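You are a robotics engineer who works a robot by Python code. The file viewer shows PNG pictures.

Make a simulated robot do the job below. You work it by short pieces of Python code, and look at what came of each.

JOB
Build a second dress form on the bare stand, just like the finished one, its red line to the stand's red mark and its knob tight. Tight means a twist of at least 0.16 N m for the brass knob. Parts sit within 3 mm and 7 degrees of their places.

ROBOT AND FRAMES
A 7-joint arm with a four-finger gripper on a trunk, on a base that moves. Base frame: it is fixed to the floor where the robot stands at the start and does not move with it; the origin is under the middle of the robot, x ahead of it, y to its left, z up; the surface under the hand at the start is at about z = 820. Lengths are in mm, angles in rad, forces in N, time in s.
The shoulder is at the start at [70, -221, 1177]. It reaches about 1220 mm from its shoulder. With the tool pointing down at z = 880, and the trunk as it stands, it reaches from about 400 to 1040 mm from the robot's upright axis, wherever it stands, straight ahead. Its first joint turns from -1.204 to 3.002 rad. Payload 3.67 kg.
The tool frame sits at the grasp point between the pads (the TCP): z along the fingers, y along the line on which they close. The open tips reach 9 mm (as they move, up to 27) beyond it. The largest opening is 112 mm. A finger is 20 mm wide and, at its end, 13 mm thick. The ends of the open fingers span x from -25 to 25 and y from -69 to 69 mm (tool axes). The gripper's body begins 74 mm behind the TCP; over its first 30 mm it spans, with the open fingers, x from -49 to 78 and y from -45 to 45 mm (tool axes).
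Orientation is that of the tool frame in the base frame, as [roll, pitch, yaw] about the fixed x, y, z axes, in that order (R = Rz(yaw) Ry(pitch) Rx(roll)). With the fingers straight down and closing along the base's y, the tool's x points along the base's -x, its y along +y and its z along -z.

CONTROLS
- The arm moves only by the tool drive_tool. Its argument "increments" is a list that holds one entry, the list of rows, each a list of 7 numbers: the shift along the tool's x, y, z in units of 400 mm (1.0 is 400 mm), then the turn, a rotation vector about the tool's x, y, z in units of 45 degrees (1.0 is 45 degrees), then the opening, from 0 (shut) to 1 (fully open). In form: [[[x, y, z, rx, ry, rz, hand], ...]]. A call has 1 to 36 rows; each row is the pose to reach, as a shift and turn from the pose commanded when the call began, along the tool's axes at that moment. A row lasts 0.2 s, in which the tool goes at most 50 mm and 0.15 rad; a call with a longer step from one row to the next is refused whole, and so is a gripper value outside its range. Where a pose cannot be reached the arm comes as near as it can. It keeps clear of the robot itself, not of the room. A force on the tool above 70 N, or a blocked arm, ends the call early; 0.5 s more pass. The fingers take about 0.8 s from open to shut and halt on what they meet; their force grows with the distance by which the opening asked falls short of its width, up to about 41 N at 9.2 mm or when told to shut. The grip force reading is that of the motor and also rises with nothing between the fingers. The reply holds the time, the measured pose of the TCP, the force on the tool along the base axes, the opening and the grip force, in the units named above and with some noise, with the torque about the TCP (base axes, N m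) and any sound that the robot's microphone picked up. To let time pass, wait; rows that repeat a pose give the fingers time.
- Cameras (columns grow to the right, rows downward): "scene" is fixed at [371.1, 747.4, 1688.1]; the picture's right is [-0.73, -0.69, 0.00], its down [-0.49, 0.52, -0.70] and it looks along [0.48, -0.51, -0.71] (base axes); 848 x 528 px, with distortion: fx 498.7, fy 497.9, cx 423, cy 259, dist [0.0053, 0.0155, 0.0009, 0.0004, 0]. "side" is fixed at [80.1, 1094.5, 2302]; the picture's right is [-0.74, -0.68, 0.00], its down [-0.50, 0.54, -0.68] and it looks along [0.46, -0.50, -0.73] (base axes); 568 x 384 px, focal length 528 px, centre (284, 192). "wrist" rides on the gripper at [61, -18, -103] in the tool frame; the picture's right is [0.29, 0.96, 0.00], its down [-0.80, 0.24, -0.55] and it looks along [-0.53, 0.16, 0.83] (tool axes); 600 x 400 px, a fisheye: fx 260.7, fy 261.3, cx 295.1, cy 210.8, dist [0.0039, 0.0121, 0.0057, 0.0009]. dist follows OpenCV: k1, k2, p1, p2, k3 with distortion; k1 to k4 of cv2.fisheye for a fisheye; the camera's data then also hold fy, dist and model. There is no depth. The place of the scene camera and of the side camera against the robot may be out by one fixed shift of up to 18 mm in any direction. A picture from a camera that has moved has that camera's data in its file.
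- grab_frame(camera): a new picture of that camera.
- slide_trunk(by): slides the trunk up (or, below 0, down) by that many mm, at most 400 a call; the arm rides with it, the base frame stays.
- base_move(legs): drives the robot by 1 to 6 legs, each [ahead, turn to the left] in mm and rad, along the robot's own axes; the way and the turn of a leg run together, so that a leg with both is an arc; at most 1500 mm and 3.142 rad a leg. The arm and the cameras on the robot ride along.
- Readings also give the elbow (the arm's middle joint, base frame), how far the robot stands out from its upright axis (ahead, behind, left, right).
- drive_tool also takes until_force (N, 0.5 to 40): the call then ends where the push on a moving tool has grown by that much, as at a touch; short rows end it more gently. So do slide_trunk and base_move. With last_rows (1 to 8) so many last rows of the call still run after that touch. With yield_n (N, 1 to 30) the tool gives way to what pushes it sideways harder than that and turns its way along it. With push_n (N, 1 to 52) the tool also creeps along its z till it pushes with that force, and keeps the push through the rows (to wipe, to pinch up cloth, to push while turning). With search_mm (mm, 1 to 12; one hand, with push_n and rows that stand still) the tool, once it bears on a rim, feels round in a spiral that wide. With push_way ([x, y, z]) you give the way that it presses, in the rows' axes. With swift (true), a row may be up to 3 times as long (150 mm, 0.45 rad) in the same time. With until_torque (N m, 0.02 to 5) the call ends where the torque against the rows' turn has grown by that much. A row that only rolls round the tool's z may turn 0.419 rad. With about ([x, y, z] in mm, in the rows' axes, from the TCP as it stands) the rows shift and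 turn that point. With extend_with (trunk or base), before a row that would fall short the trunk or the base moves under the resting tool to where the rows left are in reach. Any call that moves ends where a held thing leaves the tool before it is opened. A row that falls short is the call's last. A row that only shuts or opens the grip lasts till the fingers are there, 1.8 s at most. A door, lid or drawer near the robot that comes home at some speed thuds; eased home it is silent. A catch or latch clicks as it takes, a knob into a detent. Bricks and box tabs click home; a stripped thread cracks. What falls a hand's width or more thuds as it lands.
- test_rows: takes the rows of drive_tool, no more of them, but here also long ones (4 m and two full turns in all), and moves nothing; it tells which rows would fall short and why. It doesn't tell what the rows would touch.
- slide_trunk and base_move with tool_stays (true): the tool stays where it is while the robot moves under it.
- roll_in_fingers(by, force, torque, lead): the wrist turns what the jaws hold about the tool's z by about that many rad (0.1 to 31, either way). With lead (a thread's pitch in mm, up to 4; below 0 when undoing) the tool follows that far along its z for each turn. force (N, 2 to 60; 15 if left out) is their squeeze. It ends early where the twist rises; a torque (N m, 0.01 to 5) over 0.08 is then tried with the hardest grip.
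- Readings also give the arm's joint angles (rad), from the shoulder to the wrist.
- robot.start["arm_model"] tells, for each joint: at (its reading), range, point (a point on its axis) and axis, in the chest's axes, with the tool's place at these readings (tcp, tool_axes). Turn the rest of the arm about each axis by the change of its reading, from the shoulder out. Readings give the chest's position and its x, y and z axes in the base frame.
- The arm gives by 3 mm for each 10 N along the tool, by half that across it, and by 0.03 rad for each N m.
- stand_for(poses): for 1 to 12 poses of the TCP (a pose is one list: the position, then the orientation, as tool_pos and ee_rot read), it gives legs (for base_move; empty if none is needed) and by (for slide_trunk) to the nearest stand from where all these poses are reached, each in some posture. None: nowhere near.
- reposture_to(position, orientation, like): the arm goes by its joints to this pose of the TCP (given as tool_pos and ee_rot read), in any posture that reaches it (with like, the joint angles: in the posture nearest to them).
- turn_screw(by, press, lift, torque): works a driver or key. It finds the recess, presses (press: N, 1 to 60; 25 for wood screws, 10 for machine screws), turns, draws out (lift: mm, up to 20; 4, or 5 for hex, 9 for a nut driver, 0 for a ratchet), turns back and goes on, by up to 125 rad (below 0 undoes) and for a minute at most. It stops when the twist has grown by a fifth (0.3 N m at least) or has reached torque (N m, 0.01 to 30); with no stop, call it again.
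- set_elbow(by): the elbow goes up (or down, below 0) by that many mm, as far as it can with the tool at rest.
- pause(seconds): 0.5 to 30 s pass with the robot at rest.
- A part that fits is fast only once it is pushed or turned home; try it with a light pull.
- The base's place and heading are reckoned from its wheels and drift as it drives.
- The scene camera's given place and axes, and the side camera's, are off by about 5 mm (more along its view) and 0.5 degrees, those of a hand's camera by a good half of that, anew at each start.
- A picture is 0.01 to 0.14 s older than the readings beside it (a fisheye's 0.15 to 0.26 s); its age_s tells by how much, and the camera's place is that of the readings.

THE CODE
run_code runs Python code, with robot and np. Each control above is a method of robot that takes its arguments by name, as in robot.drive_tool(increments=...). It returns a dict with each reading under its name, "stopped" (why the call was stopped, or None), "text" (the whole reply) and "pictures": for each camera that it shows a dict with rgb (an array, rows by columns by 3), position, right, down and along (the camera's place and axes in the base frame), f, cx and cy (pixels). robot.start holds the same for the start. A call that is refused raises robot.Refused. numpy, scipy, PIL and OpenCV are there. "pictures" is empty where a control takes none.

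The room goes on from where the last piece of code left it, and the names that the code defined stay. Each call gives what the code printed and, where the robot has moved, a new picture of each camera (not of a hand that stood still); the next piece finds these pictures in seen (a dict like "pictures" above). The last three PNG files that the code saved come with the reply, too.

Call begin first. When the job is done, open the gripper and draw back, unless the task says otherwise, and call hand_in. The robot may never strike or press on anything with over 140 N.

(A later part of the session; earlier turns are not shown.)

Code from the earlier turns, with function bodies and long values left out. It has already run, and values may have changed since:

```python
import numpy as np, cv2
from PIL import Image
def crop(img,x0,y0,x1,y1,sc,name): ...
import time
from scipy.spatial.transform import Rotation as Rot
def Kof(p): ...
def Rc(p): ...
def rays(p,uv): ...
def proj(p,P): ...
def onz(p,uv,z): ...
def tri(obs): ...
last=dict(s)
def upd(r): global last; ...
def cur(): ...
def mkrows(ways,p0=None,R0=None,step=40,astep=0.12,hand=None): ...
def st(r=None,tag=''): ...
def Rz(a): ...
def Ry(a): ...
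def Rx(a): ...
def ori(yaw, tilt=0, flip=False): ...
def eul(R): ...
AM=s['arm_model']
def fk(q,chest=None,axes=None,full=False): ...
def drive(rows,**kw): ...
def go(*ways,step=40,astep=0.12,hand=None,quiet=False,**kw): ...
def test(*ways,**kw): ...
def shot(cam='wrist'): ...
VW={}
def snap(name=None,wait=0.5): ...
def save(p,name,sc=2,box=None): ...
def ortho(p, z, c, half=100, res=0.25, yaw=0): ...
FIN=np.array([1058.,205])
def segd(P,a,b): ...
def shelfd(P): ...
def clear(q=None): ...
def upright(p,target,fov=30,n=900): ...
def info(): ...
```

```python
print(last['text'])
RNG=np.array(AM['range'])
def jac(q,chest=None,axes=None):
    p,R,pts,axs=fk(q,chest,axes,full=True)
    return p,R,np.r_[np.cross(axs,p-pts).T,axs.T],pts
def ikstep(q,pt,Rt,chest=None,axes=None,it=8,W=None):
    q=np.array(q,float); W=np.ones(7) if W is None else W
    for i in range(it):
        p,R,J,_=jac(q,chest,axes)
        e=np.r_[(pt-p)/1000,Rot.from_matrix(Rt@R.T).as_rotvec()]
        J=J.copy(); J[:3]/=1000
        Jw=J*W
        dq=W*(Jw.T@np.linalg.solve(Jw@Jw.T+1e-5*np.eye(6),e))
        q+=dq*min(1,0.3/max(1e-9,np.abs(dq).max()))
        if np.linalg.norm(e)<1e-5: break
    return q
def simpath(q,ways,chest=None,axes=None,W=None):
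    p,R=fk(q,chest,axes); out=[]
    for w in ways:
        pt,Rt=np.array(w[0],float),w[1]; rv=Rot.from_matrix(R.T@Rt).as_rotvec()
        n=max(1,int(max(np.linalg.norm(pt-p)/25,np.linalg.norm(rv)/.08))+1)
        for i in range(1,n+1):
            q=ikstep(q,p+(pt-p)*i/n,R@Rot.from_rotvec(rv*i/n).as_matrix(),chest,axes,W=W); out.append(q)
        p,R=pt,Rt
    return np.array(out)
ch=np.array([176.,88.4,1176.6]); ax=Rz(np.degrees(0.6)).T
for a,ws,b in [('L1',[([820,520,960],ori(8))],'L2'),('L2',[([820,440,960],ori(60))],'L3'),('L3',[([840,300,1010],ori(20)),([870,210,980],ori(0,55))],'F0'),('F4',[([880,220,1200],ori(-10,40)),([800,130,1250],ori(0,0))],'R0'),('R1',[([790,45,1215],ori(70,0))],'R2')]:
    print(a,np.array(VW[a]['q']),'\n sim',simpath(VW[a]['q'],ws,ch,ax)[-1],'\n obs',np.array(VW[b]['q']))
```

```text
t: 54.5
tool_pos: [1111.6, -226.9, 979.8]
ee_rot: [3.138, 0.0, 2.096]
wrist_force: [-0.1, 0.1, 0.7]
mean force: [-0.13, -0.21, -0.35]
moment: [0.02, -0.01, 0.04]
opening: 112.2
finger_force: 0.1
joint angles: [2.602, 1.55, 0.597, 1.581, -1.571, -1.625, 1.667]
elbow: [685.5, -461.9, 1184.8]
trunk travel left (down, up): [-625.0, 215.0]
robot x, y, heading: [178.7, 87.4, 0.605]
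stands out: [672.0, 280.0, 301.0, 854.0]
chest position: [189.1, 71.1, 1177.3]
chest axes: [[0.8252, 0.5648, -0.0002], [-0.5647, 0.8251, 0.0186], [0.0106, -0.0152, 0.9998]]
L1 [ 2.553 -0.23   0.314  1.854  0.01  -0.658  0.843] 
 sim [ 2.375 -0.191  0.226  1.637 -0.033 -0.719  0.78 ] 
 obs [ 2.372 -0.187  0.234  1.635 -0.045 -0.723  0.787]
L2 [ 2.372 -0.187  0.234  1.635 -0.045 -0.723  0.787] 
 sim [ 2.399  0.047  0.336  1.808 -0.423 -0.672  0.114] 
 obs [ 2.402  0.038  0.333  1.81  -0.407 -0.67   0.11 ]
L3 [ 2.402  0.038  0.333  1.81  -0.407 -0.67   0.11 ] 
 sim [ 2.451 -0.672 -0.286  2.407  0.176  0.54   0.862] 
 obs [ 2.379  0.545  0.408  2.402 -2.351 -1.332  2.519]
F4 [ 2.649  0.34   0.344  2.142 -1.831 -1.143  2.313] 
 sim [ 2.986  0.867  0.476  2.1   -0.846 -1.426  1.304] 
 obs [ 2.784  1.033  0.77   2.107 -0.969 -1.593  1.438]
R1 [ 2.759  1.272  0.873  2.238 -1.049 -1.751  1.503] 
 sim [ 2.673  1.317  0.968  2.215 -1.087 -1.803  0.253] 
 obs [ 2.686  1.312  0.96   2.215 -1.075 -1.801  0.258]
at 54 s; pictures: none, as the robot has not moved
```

```python
class Short(Exception): pass
def mv(*ways,tol=12,**kw):
    r=go(*ways,**kw)
    p,R=cur(); w=ways[-1]
    e=np.linalg.norm(p-np.array(w[0],float)); a=np.linalg.norm(Rot.from_matrix(R.T@w[1]).as_rotvec())
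    if r['stopped'] or e>tol or a>0.04:
        print(r['text']); raise Short('err %.1f mm %.3f rad stop=%s'%(e,a,r['stopped']))
    return r
r=upd(robot.set_elbow(by=250)); info()
r=upd(robot.slide_trunk(by=130,tool_stays=True)); print(r['text']); info()
r=upd(robot.set_elbow(by=100)); info()
snap('T4'); st()
mv(([1190,-240,970],ori(-20,0))); info(); snap('T5')
mv(([1020,-250,980],ori(-10,0))); info(); snap('T6')
save(VW['T4'],'a.png');save(VW['T5'],'b.png');save(VW['T6'],'c.png')
```

```text
{'rod': 333, 'fin': 321, 'shelf': 663, 'table': 214} elbow [686.3, -459.4, 1210.2] q [2.613, 1.55, 0.527, 1.581, -1.571, -1.569, 1.667] chest [188.4, 70.2, 1205.9]
t: 59.1
tool_pos: [1112.8, -227.4, 978.1]
ee_rot: [3.139, 0.0, 2.093]
wrist_force: [-1.3, 0.3, 0.2]
moment: [-0.02, -0.04, 0.0]
opening: 112.2
finger_force: 0.0
joint angles: [2.456, 1.478, 0.374, 1.557, -1.513, -1.257, 1.674]
elbow: [704.2, -445.3, 1357.4]
trunk travel left (down, up): [-782.0, 58.0]
robot x, y, heading: [178.7, 87.4, 0.605]
stands out: [674.0, 280.0, 301.0, 859.0]
chest position: [190.3, 65.2, 1334.9]
chest axes: [[0.8252, 0.5648, -0.0002], [-0.5647, 0.825, 0.0203], [0.0116, -0.0167, 0.9998]]
   {'rod': 347, 'fin': 321, 'shelf': 663, 'table': 214} elbow [704.2, -445.3, 1357.4] q [2.456, 1.478, 0.374, 1.557, -1.513, -1.257, 1.674] chest [190.3, 65.2, 1334.9]
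   {'rod': 344, 'fin': 319, 'shelf': 661, 'table': 214} elbow [736.2, -383.9, 1478.3] q [2.627, 1.189, -0.113, 1.559, -1.175, -0.955, 1.593] chest [190.2, 68.0, 1332.4]
 t 61.3 pos [1110.9, -225.9, 980.1] rot [-3.14, -0.002, 2.093] F [0.9, 0.5, -0.1] M [-0.01, 0.02, 0.04] op 112.2 ff 0.1 stop None []
 t 63.5 pos [1190.8, -242.4, 968.1] rot [3.137, -0.001, 2.791] F [0.0, -0.1, -1.4] M [-0.01, -0.04, 0.01] op 112.2 ff 0.0 stop None []
   {'rod': 331, 'fin': 350, 'shelf': 688, 'table': 203} elbow [772.7, -351.2, 1440.4] q [2.297, 1.183, 0.202, 1.297, -1.1, -1.019, 0.754] chest [193.6, 63.5, 1334.8]
 t 66.2 pos [1018.6, -249.9, 980.3] rot [-3.138, 0.002, 2.974] F [-0.2, 0.4, -0.5] M [0.03, 0.03, -0.02] op 112.2 ff 0.0 stop None []
   {'rod': 313, 'fin': 341, 'shelf': 672, 'table': 215} elbow [609.1, -500.2, 1229.5] q [2.447, 1.82, 0.646, 1.789, -1.791, -1.552, 0.834] chest [187.5, 70.2, 1331.7]
at 67 s; pictures: scene, wrist, side, a.png, b.png, c.png
```

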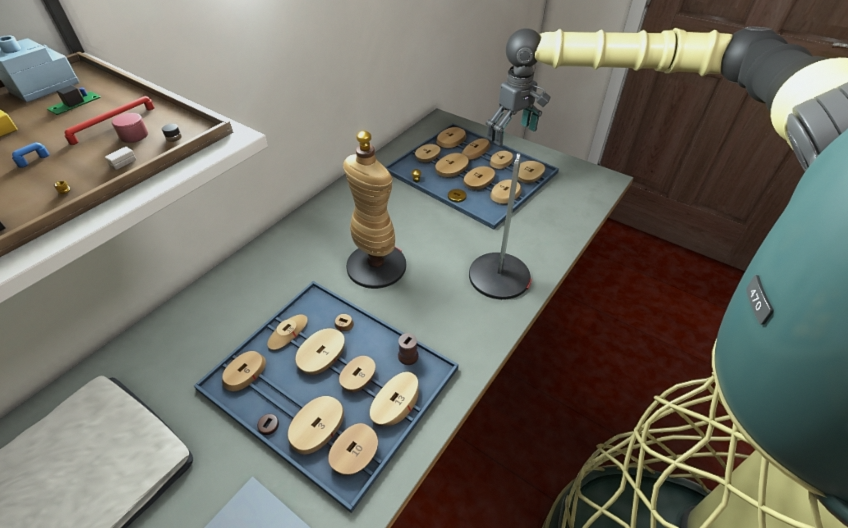

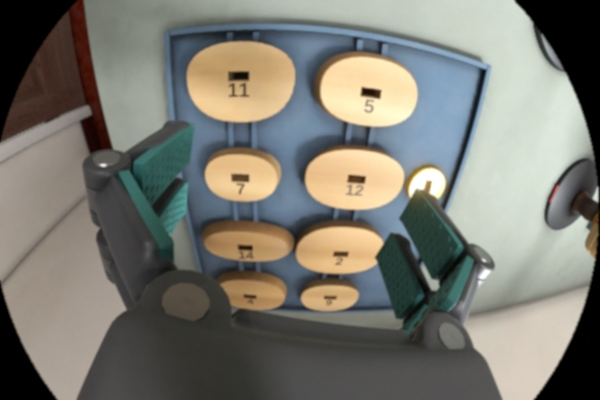

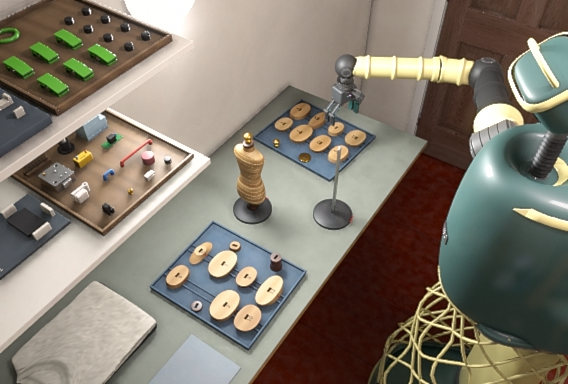

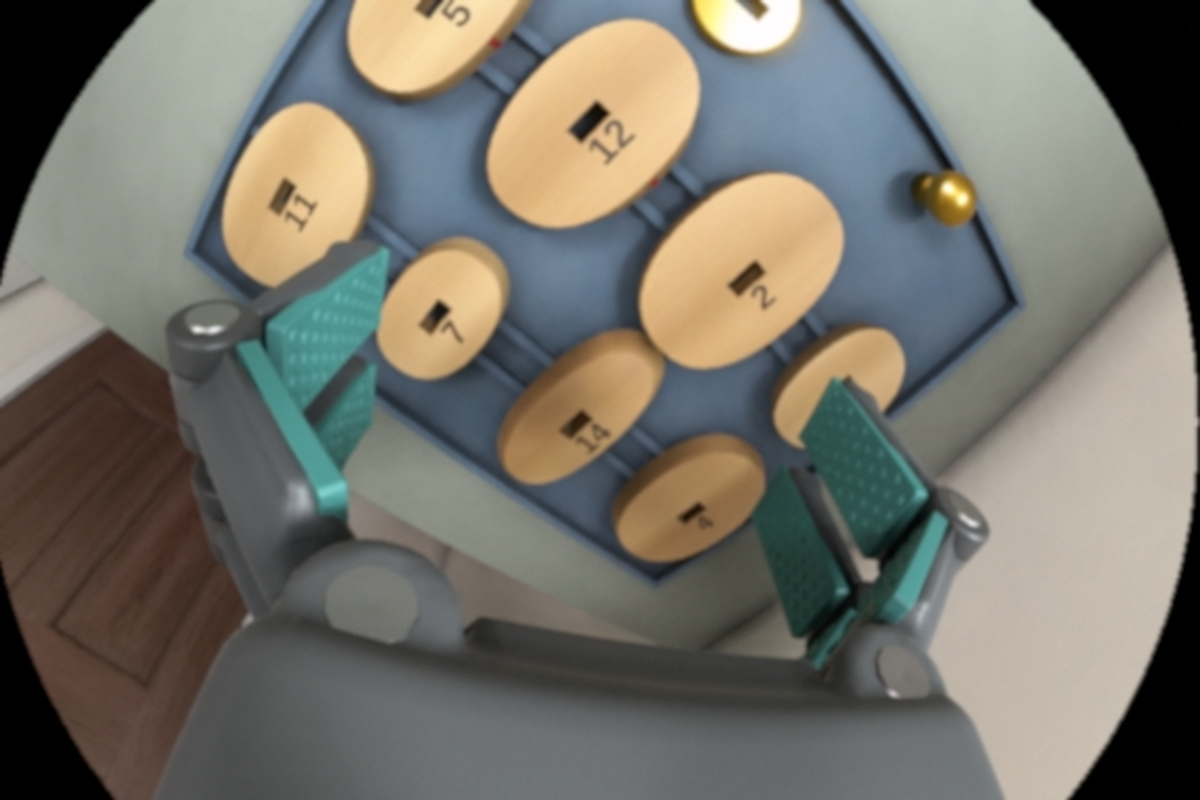

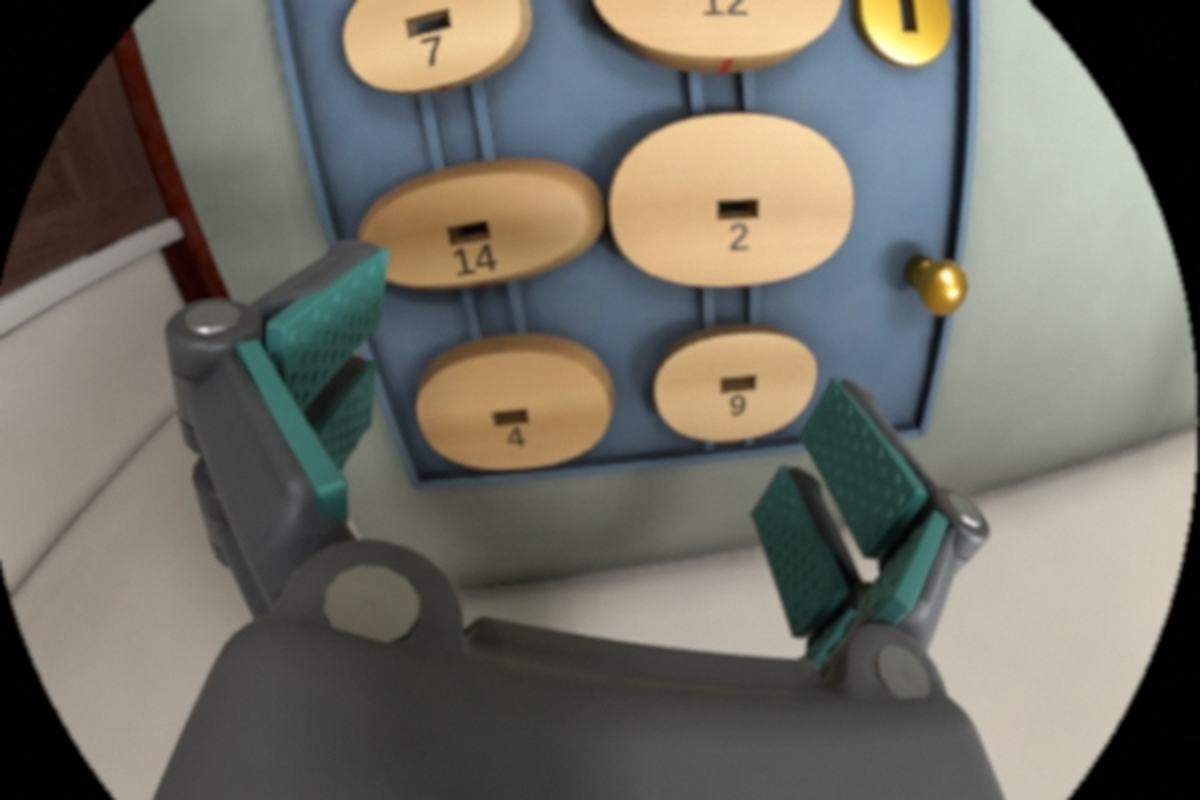

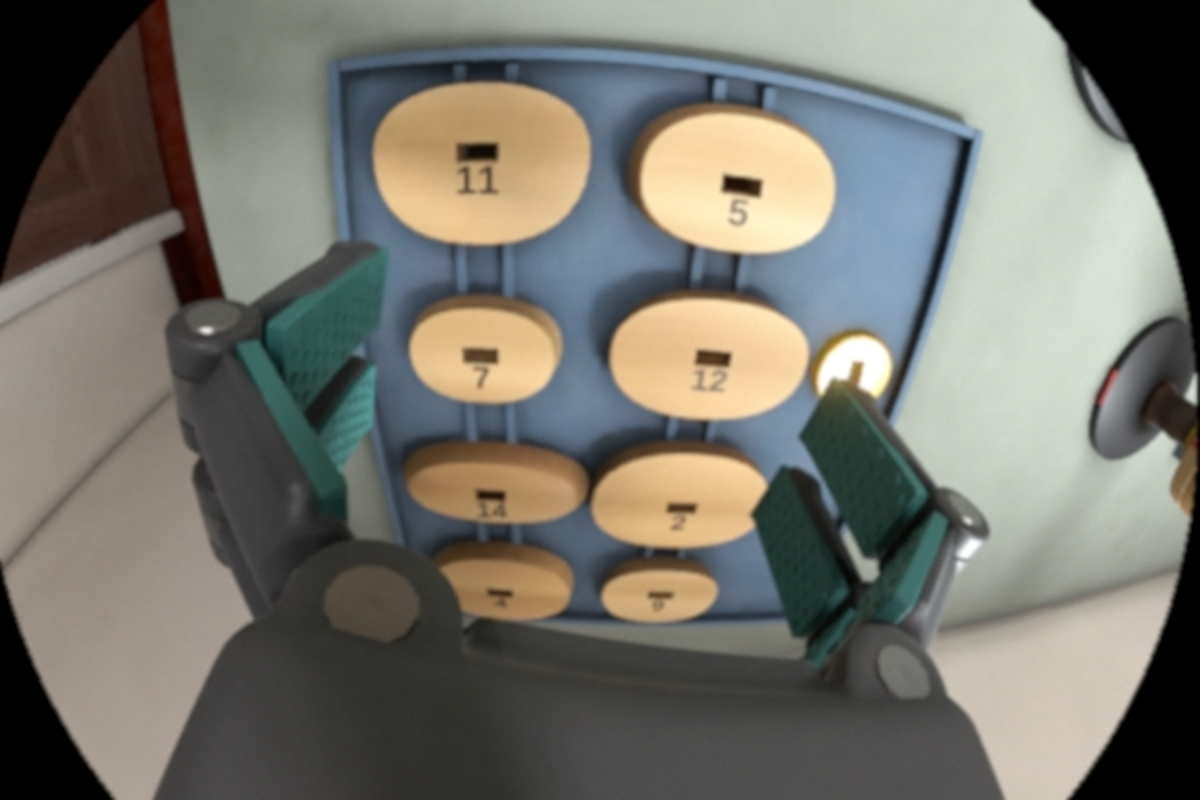

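```python
from scipy.optimize import least_squares
from scipy.special import erf
O={'13':[('L1',(520,245)),('L2',(544,30)),('L3',(783,277))],'8':[('L1',(487,398)),('L2',(487,245)),('L3',(591,344))],'1':[('L1',(470,512)),('L2',(458,424)),('L3',(424,414))],'3':[('L1',(688,432)),('L2',(757,303)),('L3',(684,517))],'cap':[('L1',(707,521)),('L2',(769,445)),('L3',(594,582))],'sp':[('L2',(254,93)),('L3',(624,90))],'10':[('L1',(738,312)),('L2',(822,132))],
'6':[('L1',(597,619)),('L2',(622,584))],
'12':[('T3',(590,118)),('T4',(588,121)),('T6',(713,358))],'2':[('T3',(748,275)),('T4',(746,278)),('T5',(737,209)),('T6',(682,508))],'11':[('T3',(281,193)),('T4',(282,196)),('T6',(477,152)),('T2',(318,132))],'7':[('T3',(435,314)),('T4',(434,316)),('T5',(429,22)),('T6',(480,355))],
'14':[('T3',(576,421)),('T4',(575,423)),('T5',(468,232)),('T6',(490,495))],'4':[('T3',(692,512)),('T4',(691,514)),('T5',(510,417)),('T6',(500,594))],'9':[('T5',(738,384)),('T6',(660,595))],'5':[('T6',(742,186)),('T2',(414,200)),('T1',(392,206))],'disc':[('T6',(856,374)),('T2',(449,326)),('R2',(291,92)),('R1',(399,407))]}
PT={}
for n,o in O.items():
    X,e=tri([(VW[k],(np.array(uv)+.5)/2-.5) for k,uv in o]); PT[n]=X; print(n,X,np.round(e,1))
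for k,p in VW.items():
    print(k,p['tR'].T@(p['position']-p['tp']),Rot.from_matrix(p['tR'].T@Rc(p)).as_rotvec())
```

```text
13 [737.067 463.809 847.64 ] [0.2 1.  0.9]
8 [827.634 477.724 848.165] [0.5 1.5 1.3]
1 [918.098 494.402 848.997] [0.4 2.  1.9]
3 [800.929 596.028 846.383] [0.1 1.3 1.1]
cap [868.548 654.853 835.461] [0.2 1.8 1.5]
sp [792.032 375.219 884.233] [1.  1.1]
10 [721.499 581.203 847.828] [0.2 0.3]
6 [1013.346  635.101  833.552] [0.2 0.3]
12 [1065.232 -184.615  847.883] [1.6 1.1 1.7]
2 [1168.472 -177.044  847.708] [2.  1.  2.6 1.4]
11 [ 978.296 -306.626  846.146] [3.1 1.9 0.8 2.2]
7 [1079.075 -301.2    846.93 ] [2.1 1.  2.6 1.4]
14 [1173.019 -294.839  846.532] [1.9 0.5 2.2 0.9]
4 [1268.804 -287.975  849.586] [1.7 0.7 2.1 1.2]
9 [1261.124 -168.418  842.707] [0.9 0.6]
5 [ 977.457 -186.612  841.363] [0.3 0.1 0.1]
disc [1066.666  -86.732  829.571] [1.8 0.7 1.  0.5]
L1 [  60.32   -18.16  -102.531] [-0.502 -0.373  1.24 ]
L2 [  61.53   -16.54  -102.551] [-0.504 -0.378  1.241]
L3 [  60.318  -19.534 -100.831] [-0.504 -0.376  1.239]
F0 [  61.606  -16.551 -102.564] [-0.502 -0.378  1.236]
F1 [ 63.478 -19.073 -99.967] [-0.505 -0.374  1.241]
F2 [  62.986  -18.509 -101.529] [-0.503 -0.376  1.239]
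F3 [  61.757  -18.544 -102.7  ] [-0.508 -0.374  1.24 ]
F4 [  62.664  -17.745 -101.72 ] [-0.503 -0.377  1.24 ]
R0 [  61.758  -19.143 -102.599] [-0.503 -0.376  1.241]
R1 [  62.289  -18.77  -101.86 ] [-0.507 -0.373  1.239]
R2 [  61.404  -16.808 -102.578] [-0.503 -0.372  1.238]
T1 [  58.894  -20.041 -101.647] [-0.505 -0.375  1.239]
T2 [  59.853  -18.529 -100.513] [-0.507 -0.378  1.238]
T3 [  59.787  -20.235 -101.773] [-0.503 -0.373  1.24 ]
T4 [  60.75  -18.16 -101.55] [-0.506 -0.372  1.238]
T5 [  60.859  -16.737 -102.083] [-0.507 -0.376  1.239]
T6 [  61.167  -19.191 -100.692] [-0.504 -0.375  1.239]
at 67 s; pictures: none, as the robot has not moved
```

```python
for i in range(6):
    p=snap(wait=0.5); print(last['t'],p['tp'],last['chest position'],p['position'],p['tR'].T@(p['position']-p['tp']),p['age_s'])
mv(([1060,-200,1000],ori(-10,0)))
for i in range(10):
    p=snap(wait=0.5); print(last['t'],p['tp'],last['chest position'],p['position'],p['tR'].T@(p['position']-p['tp']),p['age_s'])
```

```text
67.2 [1020.4 -250.5  979.8] [185.1, 73.2, 1330.4] [ 956.8 -258.9 1080.4] [  61.068  -19.174 -100.692] 0.204
67.7 [1020.4 -250.1  979.9] [186.8, 73.7, 1332.4] [ 958.5 -258.9 1081.6] [  59.361  -19.164 -101.789] 0.181
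68.2 [1020.4 -250.1  979.9] [186.7, 72.9, 1332.4] [ 958.5 -258.9 1081.6] [  59.361  -19.164 -101.789] 0.192
68.7 [1020.3 -250.   980. ] [187.0, 72.5, 1332.4] [ 958.3 -258.8 1081.7] [  59.46   -19.181 -101.789] 0.203
69.2 [1020.1 -249.8  980.1] [186.9, 72.6, 1332.4] [ 958.2 -258.6 1081.8] [  59.361  -19.164 -101.789] 0.181
69.8 [1020.1 -249.8  980.1] [186.7, 72.9, 1332.4] [ 958.2 -258.6 1081.8] [  59.323  -19.283 -101.788] 0.192
 t 70.7 pos [1060.1, -201.2, 1000.5] rot [-3.14, 0.003, 2.963] F [-0.3, -0.3, 0.3] M [0.0, 0.0, 0.01] op 112.2 ff 0.0 stop None []
71.2 [1061.9 -201.5  999.4] [186.5, 72.5, 1331.7] [ 997.4 -206.9 1102.5] [  62.205  -16.711 -103.297] 0.187
71.7 [1062. -202.  999.] [186.5, 72.7, 1331.7] [ 997.6 -207.4 1102.1] [  62.107  -16.693 -103.297] 0.198
72.2 [1061.7 -201.9  999.6] [187.0, 72.0, 1331.7] [1000.6 -209.8 1102.8] [  58.622  -18.567 -103.27 ] 0.176
72.8 [1061.7 -201.9  999.7] [188.2, 72.0, 1332.2] [1000.5 -209.7 1102.8] [  58.531  -18.487 -103.287] 0.187
73.3 [1061.6 -201.8  999.8] [188.4, 71.8, 1332.2] [1000.4 -209.6 1103. ] [  58.531  -18.487 -103.387] 0.198
73.8 [1061.6 -201.7  999.9] [188.3, 71.9, 1332.2] [1000.4 -209.5 1103. ] [  58.531  -18.487 -103.287] 0.175
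74.3 [1061.6 -201.7  999.9] [188.1, 72.1, 1332.2] [1000.4 -209.6 1103. ] [  58.514  -18.585 -103.287] 0.186
74.8 [1061.6 -201.7  999.8] [188.1, 72.3, 1332.2] [1000.4 -209.6 1103. ] [  58.513  -18.585 -103.387] 0.197
75.3 [1061.6 -201.8  999.8] [188.1, 72.3, 1332.2] [1000.4 -209.6 1103. ] [  58.531  -18.487 -103.387] 0.174
75.8 [1061.6 -201.8  999.8] [188.1, 72.2, 1332.2] [1000.4 -209.6 1102.9] [  58.531  -18.487 -103.287] 0.185
at 76 s; pictures: scene, wrist, side
```

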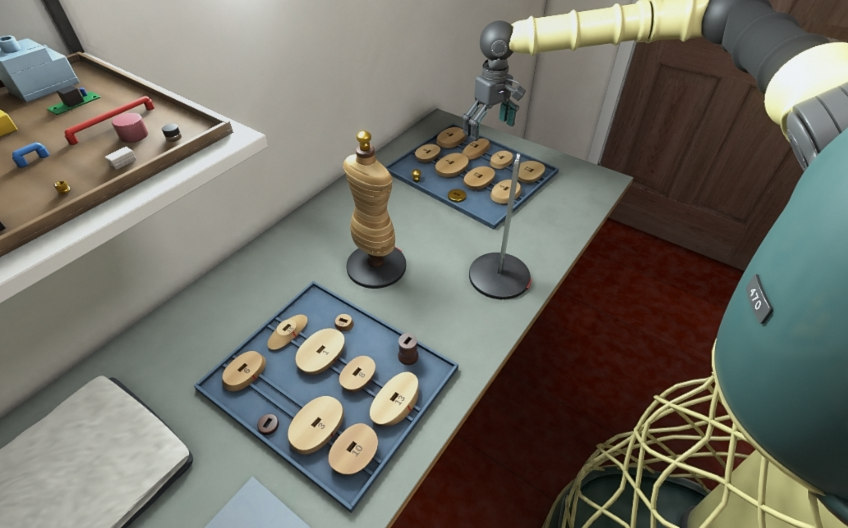

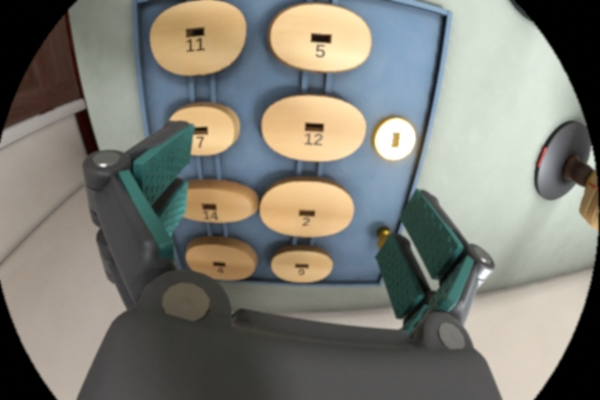

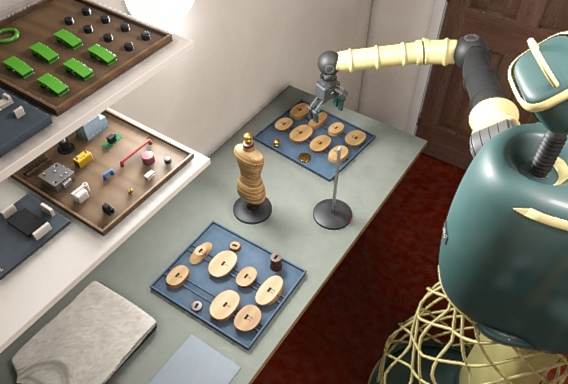

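```python
snap('T7')
HE={'t':np.mean([p['tR'].T@(p['position']-p['tp']) for p in VW.values()],0),'r':np.mean([Rot.from_matrix(p['tR'].T@Rc(p)).as_rotvec() for p in VW.values()],0)}
HE0={k:v.copy() for k,v in HE.items()}
def fix(p,he=None):
    he=he or HE
    q=dict(p); R=p['tR']@Rot.from_rotvec(he['r']).as_matrix()
    q['position']=p['tp']+p['tR']@he['t']; q['right'],q['down'],q['along']=R.T
    return q
def fitslot(p,c,ang,L=17.,W=7.5,free=False,rng=4,res=0.25,ret_img=False,mx=2.2):
    # ang: direction of the slot's long side (deg). returns centre on plane z=c[2], angle, L, W, rms, contrast
    c=np.array(c,float)
    def samp(c,ang,a,b):
        A,B=np.meshgrid(a,b,indexing='ij')
        Pw=np.stack([A.ravel(),B.ravel(),np.zeros(A.size)],1)@Rz(ang).T+c
        uv=proj(p,Pw).astype(np.float32)
        g=p['rgb'][...,0].astype(np.float32)*.6+p['rgb'][...,1]*.4
        return A,B,cv2.remap(g.astype(np.float32),uv[:,0].reshape(A.shape),uv[:,1].reshape(A.shape),cv2.INTER_CUBIC,borderValue=255)
    if rng>0:
        a=np.arange(-L/2-2-rng,L/2+2+rng+.01,.5); b=np.arange(-W/2-2-rng,W/2+2+rng+.01,.5)
        A,B,I=samp(c,ang,a,b)
        ta=np.arange(-L/2-2,L/2+2.01,.5); tb=np.arange(-W/2-2,W/2+2.01,.5)
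        T=1-((np.abs(ta)<L/2)[:,None]&(np.abs(tb)<W/2)[None]).astype(np.float32)
        m=cv2.matchTemplate(I,T,cv2.TM_CCOEFF); i,j=np.unravel_index(m.argmax(),m.shape)
        c=c+Rz(ang)@np.array([a[i]-ta[0],b[j]-tb[0],0])
    for it in range(2):
        A,B,I=samp(c,ang,np.arange(-L/2-mx,L/2+mx+.01,res),np.arange(-W/2-mx,W/2+mx+.01,res))
        def f(x):
            cs,sn=np.cos(x[2]),np.sin(x[2]); u=(A-x[0])*cs+(B-x[1])*sn; v=-(A-x[0])*sn+(B-x[1])*cs
            l,w=(x[5],x[6]) if free else (L,W)
            m=.25*(erf((l/2-u)/x[3])+erf((l/2+u)/x[3]))*(erf((w/2-v)/x[4])+erf((w/2+v)/x[4]))
            m=m.ravel(); uu=u.ravel(); vv=v.ravel()
            M=np.c_[1-m,m,m*uu,m*vv,m*uu*uu]
            co=np.linalg.lstsq(M,I.ravel(),rcond=None)[0]; f.co=co
            return M@co-I.ravel()
        r=least_squares(f,[0,0,0,1.,1.,L,W],x_scale=[1,1,.05,1,1,1,1],max_nfev=40)
        x=r.x; c=c+Rz(ang)@np.array([x[0],x[1],0]); ang=ang+np.degrees(x[2])
        if free: L,W=float(np.clip(x[5],10,24)),float(np.clip(x[6],4,12))
    rms=np.sqrt(np.mean(f(x)**2))
    return dict(c=c,ang=ang,L=L,W=W,rms=rms,con=f.co[0]-f.co[1],blur=x[3:5])
OBS=[]
for n in ['13','8','1','3','10','sp','cap','12','2','11','7','14','4','9','5']:
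    ks=[k for k,_ in O[n]]
    if PT[n][1]<0:
        ks=[k for k in ks if k not in('T1','T2')]+([] if n=='7' else ['T7'])
    z=847.5 if n not in('sp','cap') else PT[n][2]
    for k in ks:
        p=fix(VW[k]); uv=dict(O[n]).get(k)
        c=onz(p,(np.array(uv)+.5)/2-.5,z)[0] if uv else np.r_[PT[n][:2],z]
        f=fitslot(p,c,99 if PT[n][1]>0 else 93,free=True,rng=3 if uv else 6)
        print(n,k,f['c'],'%.1f L%.1f W%.1f rms%.1f con%.0f'%(f['ang'],f['L'],f['W'],f['rms'],f['con']),f['blur'])
        OBS.append((n,k,proj(p,f['c'])[0]))
```

```text
13 L1 [737.202 464.087 847.5  ] 99.2 L17.8 W8.0 rms5.8 con181 [1.577 1.674]
13 L2 [738.08  462.126 847.5  ] 99.2 L18.2 W7.8 rms7.4 con204 [1.287 1.545]
13 L3 [733.586 464.316 847.5  ] 100.5 L18.0 W8.2 rms8.6 con163 [1.429 1.561]
8 L1 [827.844 477.903 847.5  ] 98.4 L18.0 W7.2 rms5.4 con207 [1.772 2.484]
8 L2 [829.644 476.091 847.5  ] 99.8 L18.1 W8.1 rms6.2 con191 [1.314 1.398]
8 L3 [824.912 477.962 847.5  ] 99.1 L18.0 W7.9 rms7.4 con208 [1.457 1.633]
1 L1 [917.798 494.767 847.5  ] 99.6 L18.4 W4.0 rms7.6 con1769 [1.812 4.844]
1 L2 [920.912 493.079 847.5  ] 100.0 L17.7 W7.8 rms4.7 con180 [1.629 2.075]
1 L3 [915.897 494.542 847.5  ] 99.5 L17.8 W7.8 rms5.7 con174 [1.634 1.809]
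3 L1 [798.748 595.652 847.5  ] 99.9 L18.2 W8.9 rms7.3 con163 [1.912 3.16 ]
3 L2 [802.105 594.728 847.5  ] 98.7 L18.4 W8.0 rms9.0 con189 [1.475 1.565]
3 L3 [797.51  595.888 847.5  ] 98.8 L17.5 W7.6 rms5.9 con173 [2.198 1.847]
10 L1 [721.313 580.963 847.5  ] 98.0 L17.7 W8.0 rms6.1 con164 [1.787 1.8  ]
10 L2 [721.808 579.704 847.5  ] 99.6 L18.5 W7.8 rms5.7 con168 [1.258 1.523]
sp L2 [793.286 374.239 884.233] 99.6 L17.6 W8.0 rms5.6 con128 [1.349 1.234]
sp L3 [789.523 374.351 884.233] 99.5 L17.9 W8.1 rms5.3 con143 [1.057 1.19 ]
cap L1 [851.358 651.118 835.461] 106.6 L18.5 W12.0 rms3.9 con-101 [2.508 3.26 ]
cap L2 [870.378 654.934 835.461] 108.7 L18.1 W8.1 rms3.5 con78 [2.071 2.644]
cap L3 [864.19  655.223 835.461] 107.4 L18.5 W9.2 rms3.6 con68 [2.717 3.182]
12 T3 [1066.369 -184.548  847.5  ] 93.9 L17.8 W7.8 rms5.4 con195 [1.352 1.352]
12 T4 [1065.815 -184.964  847.5  ] 93.9 L17.8 W7.8 rms5.0 con178 [1.379 1.346]
12 T6 [1065.61  -181.939  847.5  ] 92.1 L17.8 W8.2 rms6.2 con144 [1.514 1.701]
12 T7 [1065.767 -182.669  847.5  ] 93.8 L17.8 W8.1 rms6.4 con150 [1.489 1.617]
2 T3 [1169.582 -177.593  847.5  ] 93.0 L17.9 W8.4 rms6.4 con136 [1.431 1.384]
2 T4 [1168.923 -178.363  847.5  ] 93.5 L18.0 W8.4 rms5.5 con125 [1.421 1.37 ]
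2 T5 [1168.6   -176.237  847.5  ] 93.2 L18.1 W7.9 rms6.2 con168 [1.473 1.58 ]
2 T6 [1169.972 -175.335  847.5  ] 94.1 L18.5 W8.5 rms5.8 con125 [1.76  3.196]
2 T7 [1168.736 -176.093  847.5  ] 92.9 L18.3 W7.5 rms5.2 con135 [1.747 2.551]
11 T3 [ 979.141 -308.409  847.5  ] 92.2 L18.1 W8.3 rms6.8 con126 [1.417 1.394]
11 T4 [ 978.365 -308.673  847.5  ] 92.3 L18.3 W8.3 rms6.5 con118 [1.357 1.39 ]
11 T6 [ 977.863 -305.669  847.5  ] 94.4 L18.5 W7.5 rms5.5 con157 [1.274 1.553]
11 T7 [ 978.008 -306.286  847.5  ] 92.6 L18.3 W7.6 rms5.9 con136 [1.39  1.614]
7 T3 [1079.982 -302.803  847.5  ] 94.8 L17.9 W7.8 rms8.6 con160 [1.598 1.545]
7 T4 [1079.173 -303.148  847.5  ] 94.3 L18.1 W7.7 rms7.1 con150 [1.633 1.583]
7 T5 [1078.778 -301.093  847.5  ] 93.2 L18.4 W8.1 rms8.5 con152 [1.088 1.328]
7 T6 [1078.792 -299.674  847.5  ] 93.5 L18.0 W8.4 rms7.3 con139 [1.454 1.883]
14 T3 [1173.705 -295.909  847.5  ] 95.9 L18.4 W8.3 rms5.7 con111 [1.519 1.888]
14 T4 [1172.736 -296.309  847.5  ] 95.1 L18.3 W8.1 rms5.1 con102 [1.562 1.86 ]
14 T5 [1173.265 -294.482  847.5  ] 94.0 L18.5 W7.9 rms6.4 con108 [1.432 1.651]
14 T6 [1173.652 -292.994  847.5  ] 95.5 L16.5 W6.6 rms7.8 con117 [1.809 3.283]
14 T7 [1174.81  -293.657  847.5  ] 94.6 L16.8 W9.3 rms5.3 con99 [2.572 3.579]
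4 T3 [1272.608 -289.392  847.5  ] 94.6 L17.1 W7.2 rms8.1 con97 [1.7   2.586]
4 T4 [1271.083 -289.815  847.5  ] 94.0 L16.9 W6.9 rms7.6 con88 [1.625 2.428]
4 T5 [1270.523 -288.031  847.5  ] 93.8 L17.8 W8.2 rms5.7 con95 [1.586 1.855]
4 T6 [1306.694 -286.045  847.5  ] 96.0 L24.0 W4.0 rms1.6 con-26983 [0.179 9.044]
4 T7 [1300.282 -285.119  847.5  ] 93.4 L10.0 W12.0 rms7.8 con10235 [17.293  6.787]
9 T5 [1256.678 -170.647  847.5  ] 93.8 L18.2 W8.1 rms4.3 con117 [1.474 1.811]
9 T6 [1269.558 -168.315  847.5  ] 95.8 L12.7 W12.0 rms2.7 con54 [3.521 4.026]
9 T7 [1259.666 -170.703  847.5  ] 92.6 L19.3 W11.5 rms8.8 con74 [1.52  2.903]
5 T6 [ 977.47  -187.426  847.5  ] 93.1 L18.2 W7.6 rms6.7 con210 [1.357 1.595]
5 T7 [ 977.476 -188.167  847.5  ] 94.6 L17.8 W7.6 rms6.3 con203 [1.428 1.591]
at 76 s; pictures: scene, wrist, side
```

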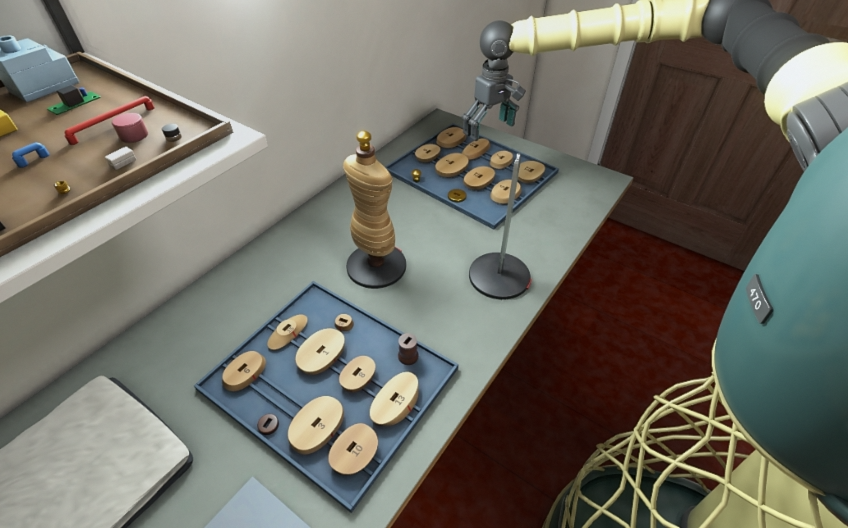

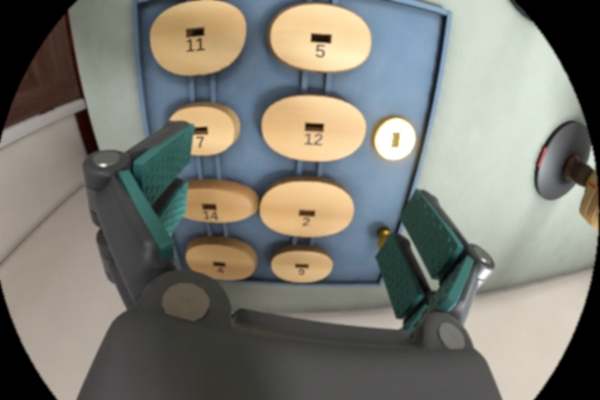

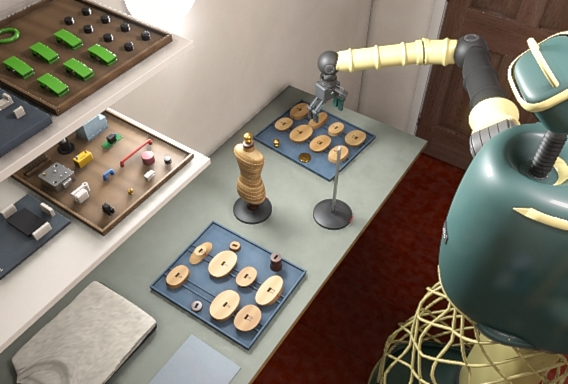

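```python
def swivel(q,chest=None,axes=None):
    pts=fk(q,chest,axes,full=True)[2]; S,E,Wr=pts[1],pts[3],pts[5]
    n=(Wr-S)/np.linalg.norm(Wr-S); up=np.array([0,0,1.])-n*n[2]; up/=np.linalg.norm(up); rt=np.cross(n,up)
    return np.degrees(np.arctan2((E-S)@rt,(E-S)@up))   # 0 = elbow up, + = to the right
def iks(p,R,sw=20,q0=None,chest=None,axes=None,n=6,seed=0):
    p=np.array(p,float); rs=np.random.RandomState(seed); out=[]
    def f(q):
        pp,RR=fk(q,chest,axes)
        return np.r_[(pp-p)/10,Rot.from_matrix(R@RR.T).as_rotvec()*30,(swivel(q,chest,axes)-sw)/60]
    starts=[np.array(q0)] if q0 is not None else [np.array([2.4,.5,.3,1.8,a,b,c]) for a,b,c in [(0,-1,0),(-1.5,-1,1.5),(1.5,-1,-1.5),(-1.5,-1,-1.5),(1.5,-1,1.5),(1.5,1,0),(-1.5,1,0)]]
    for s0 in starts:
        r=least_squares(f,np.clip(s0,RNG[:,0]+.06,RNG[:,1]-.06),bounds=(RNG[:,0]+.05,RNG[:,1]-.05),max_nfev=60)
        if np.abs(r.fun[:6]).max()<.1 and not any(np.abs(r.x-o).max()<.1 for o in out): out.append(r.x)
    return out
print(last['chest position'],last['trunk travel left (down, up)'],swivel(last['joint angles']))
t0=time.time()
for name,p,R in [('thread top',[790,57,1200],ori(106,55,True)),('thread low',[790,57,870],ori(106,55,True)),('stage tilt',[830,-130,835],ori(106,55,True)),('R pick 2',[1168,-177,850],ori(-87,55,True)),('R pick 4',[1270,-288,850],ori(-87,55,True)),('R pick 5',[977,-187,850],ori(-87,55,True)),('L pick 13',[737,464,850],ori(99,55,True)),('L pick 1',[918,494,850],ori(99,55,True)),('L pick 6',[1000,628,850],ori(99,55,True)),('vert 4',[1270,-288,855],ori(-87)),('vert 4b',[1270,-288,855],ori(93))]:
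    for q in iks(p,R,20): print(name,q,int(swivel(q)),clear(q))
print(time.time()-t0)
```

```text
[188.1, 72.2, 1332.2] [-782.0, 58.0] 85.57820981079263
thread top [ 2.917  0.522 -0.563  2.311  0.795 -0.882  0.559] 17 {'rod': 63, 'fin': 250, 'shelf': 456, 'table': 388}
thread top [ 0.373  1.998  2.516  2.312 -0.32  -0.673  1.659] 64 {'rod': 63, 'fin': 250, 'shelf': 457, 'table': 387}
thread top [ 2.917  0.522 -0.563  2.311 -2.347  0.882 -2.582] 17 {'rod': 63, 'fin': 250, 'shelf': 456, 'table': 388}
thread top [ 0.376  1.994  2.516  2.311  2.812  0.675 -1.473] 65 {'rod': 63, 'fin': 250, 'shelf': 457, 'table': 388}
thread low [ 2.133  0.92  -0.174  2.064  0.991 -0.634  0.027] 20 {'rod': 25, 'fin': 224, 'shelf': 571, 'table': 58}
thread low [ 2.166  1.049 -0.113  2.064 -2.36   0.526 -2.952] 29 {'rod': 25, 'fin': 224, 'shelf': 571, 'table': 58}
thread low [ 2.073  1.454  0.259  2.064  2.812  0.415 -1.982] 57 {'rod': 25, 'fin': 224, 'shelf': 571, 'table': 58}
stage tilt [ 2.357  1.198 -0.455  1.827  0.46  -0.805  0.319] 19 {'rod': 216, 'fin': 355, 'shelf': 702, 'table': 23}
stage tilt [ 2.357  1.198 -0.455  1.827 -2.681  0.805 -2.823] 20 {'rod': 216, 'fin': 355, 'shelf': 702, 'table': 23}
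R pick 2 [ 1.747  0.685  0.197  1.203 -1.503 -1.271 -0.559] 19 {'rod': 165, 'fin': 106, 'shelf': 487, 'table': 38}
R pick 2 [1.747 0.685 0.197 1.203 1.639 1.271 2.583] 19 {'rod': 165, 'fin': 106, 'shelf': 487, 'table': 38}
R pick 2 [ 1.401 -0.036 -1.076  1.204 -2.812  0.762  1.746] -69 {'rod': 64, 'fin': 9, 'shelf': 233, 'table': 38}
R pick 4 [ 1.534  0.761  0.338  0.749 -1.491 -1.229 -0.9  ] 20 {'rod': 142, 'fin': 213, 'shelf': 547, 'table': 38}
R pick 4 [1.534 0.761 0.338 0.749 1.65  1.23  2.242] 19 {'rod': 142, 'fin': 213, 'shelf': 547, 'table': 38}
R pick 4 [ 1.311  0.279 -1.114  0.75  -2.812  0.912  1.707] -73 {'rod': -37, 'fin': 100, 'shelf': 372, 'table': 38}
R pick 5 [ 1.938  0.719  0.051  1.755 -1.649 -1.249 -0.134] 19 {'rod': 114, 'fin': 111, 'shelf': 488, 'table': 38}
R pick 5 [ 1.885  0.329 -0.286  1.753  1.851  0.828  2.952] -10 {'rod': 68, 'fin': 110, 'shelf': 359, 'table': 38}
L pick 13 [ 1.854  0.14   0.245  1.912  2.113 -0.722 -0.232] 20 {'rod': 101, 'fin': 156, 'shelf': 231, 'table': 38}
L pick 13 [ 1.854  0.14   0.245  1.912 -1.029  0.722  2.909] 20 {'rod': 101, 'fin': 156, 'shelf': 231, 'table': 38}
L pick 13 [ 1.327  0.745  1.127  1.911 -2.812 -0.208 -2.222] 76 {'rod': -31, 'fin': 145, 'shelf': 339, 'table': 38}
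L pick 1 [ 1.796  0.234  0.249  1.515  1.554 -0.615  0.336] 20 {'rod': 113, 'fin': 32, 'shelf': 215, 'table': 38}
L pick 1 [ 1.796  0.234  0.249  1.515 -1.587  0.615 -2.805] 20 {'rod': 113, 'fin': 32, 'shelf': 215, 'table': 38}
L pick 6 [ 1.636  0.091  0.301  1.018  1.195 -0.624  0.875] 19 {'rod': 111, 'fin': 61, 'shelf': 147, 'table': 38}
L pick 6 [ 1.636  0.091  0.3    1.018 -1.946  0.624 -2.266] 20 {'rod': 111, 'fin': 61, 'shelf': 147, 'table': 38}
vert 4 [ 1.71   0.951  0.215  0.74  -0.419 -0.946  1.441] 19 {'rod': 227, 'fin': 359, 'shelf': 626, 'table': 90}
vert 4 [ 1.688  0.739 -0.354  0.74  -2.812  0.936 -1.987] -15 {'rod': 176, 'fin': 307, 'shelf': 557, 'table': 90}
vert 4 [ 1.71   0.951  0.215  0.74   2.723  0.947 -1.701] 20 {'rod': 227, 'fin': 359, 'shelf': 626, 'table': 90}
vert 4b [ 1.709  0.951  0.215  0.739 -0.419 -0.947 -1.701] 19 {'rod': 227, 'fin': 359, 'shelf': 626, 'table': 90}
vert 4b [1.709 0.951 0.215 0.739 2.723 0.947 1.44 ] 19 {'rod': 227, 'fin': 359, 'shelf': 626, 'table': 90}
vert 4b [ 1.688  0.739 -0.353  0.74  -2.812  0.936  1.155] -15 {'rod': 176, 'fin': 307, 'shelf': 557, 'table': 90}
12.487926483154297
at 76 s; pictures: none, as the robot has not moved
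```

```python
def minclear(Q):
    cs=[clear(q) for q in Q]; return {k:min(c[k] for c in cs) for k in cs[0]}
def jpath(q0,q1,n=15):
    Q=[np.array(q0)+(np.array(q1)-q0)*t for t in np.linspace(0,1,n)]
    return Q,np.array([fk(q)[0] for q in Q])
def repost(p,R,q):
    r=upd(robot.reposture_to(position=[float(x) for x in p],orientation=eul(R),like=[float(x) for x in q])); st(r); info(); return r
def prev(*ways,q=None,verbose=True):
    Q=simpath(last['joint angles'] if q is None else q,ways)
    mar=np.minimum(Q-RNG[:,0],RNG[:,1]-Q).min(0)
    if verbose: print(' prev: end',Q[-1],'sw',int(swivel(Q[-1])),'margin',mar.round(2),'min|q6|',np.abs(Q[:,5]).min().round(2),minclear(Q[::2]))
    return Q
p,R=[1060,-200,1020],ori(-10)
q=iks(p,R,15,q0=[2.3,.8,0,1.7,-.4,-.9,.4])[0]; print(q)
Q,PP=jpath(last['joint angles'],q); print(PP[::2],minclear(Q))
repost(p,R,q); snap('C0')
ws=[([1120,-200,960],ori(-87,0)),([1100,-240,950],ori(-150,0)),([1120,-240,950],ori(-230,0))]
for i in range(1,4): prev(*ws[:i])
```

```text
[ 2.565  0.728 -0.475  1.725 -0.479 -0.591  0.364]
[[1062.276 -202.006  999.564]
 [1049.097 -155.792  985.325]
 [1034.141 -127.319  973.466]
 [1022.532 -115.357  965.816]
 [1017.978 -118.224  964.167]
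 [1022.639 -134.294  970.637]
 [1037.049 -162.093  988.037]
 [1060.    -200.    1020.   ]] {'rod': 244, 'fin': 216, 'shelf': 566, 'table': 196}
 t 81.1 pos [1060.1, -199.7, 1020.0] rot [-3.142, -0.002, 2.966] F [0.2, 0.7, -1.0] M [0.0, 0.0, 0.04] op 112.2 ff 0.1 stop None []
   {'rod': 296, 'fin': 290, 'shelf': 620, 'table': 254} elbow [761.4, -225.1, 1619.6] q [2.534, 0.752, -0.471, 1.681, -0.442, -0.604, 0.312] chest [176.4, 88.9, 1334.0]
 prev: end [ 2.216  0.628 -0.495  1.476  0.119 -0.607  1.245] sw -3 margin [0.45 1.03 2.07 0.84 2.45 1.4  1.76] min|q6| 0.59 {'rod': 277, 'fin': 290, 'shelf': 534, 'table': 195}
 prev: end [ 2.13   0.541 -0.657  1.504  0.534 -0.633  1.995] sw -17 margin [0.45 0.94 1.91 0.84 2.33 1.37 1.01] min|q6| 0.59 {'rod': 264, 'fin': 290, 'shelf': 486, 'table': 185}
 prev: end [ 1.942  0.389 -0.835  1.442  0.952 -0.825  3.169] sw -37 margin [ 0.45  0.79  1.73  0.84  1.91  1.18 -0.17] min|q6| 0.59 {'rod': 210, 'fin': 264, 'shelf': 395, 'table': 185}
at 82 s; pictures: scene, wrist, side
```

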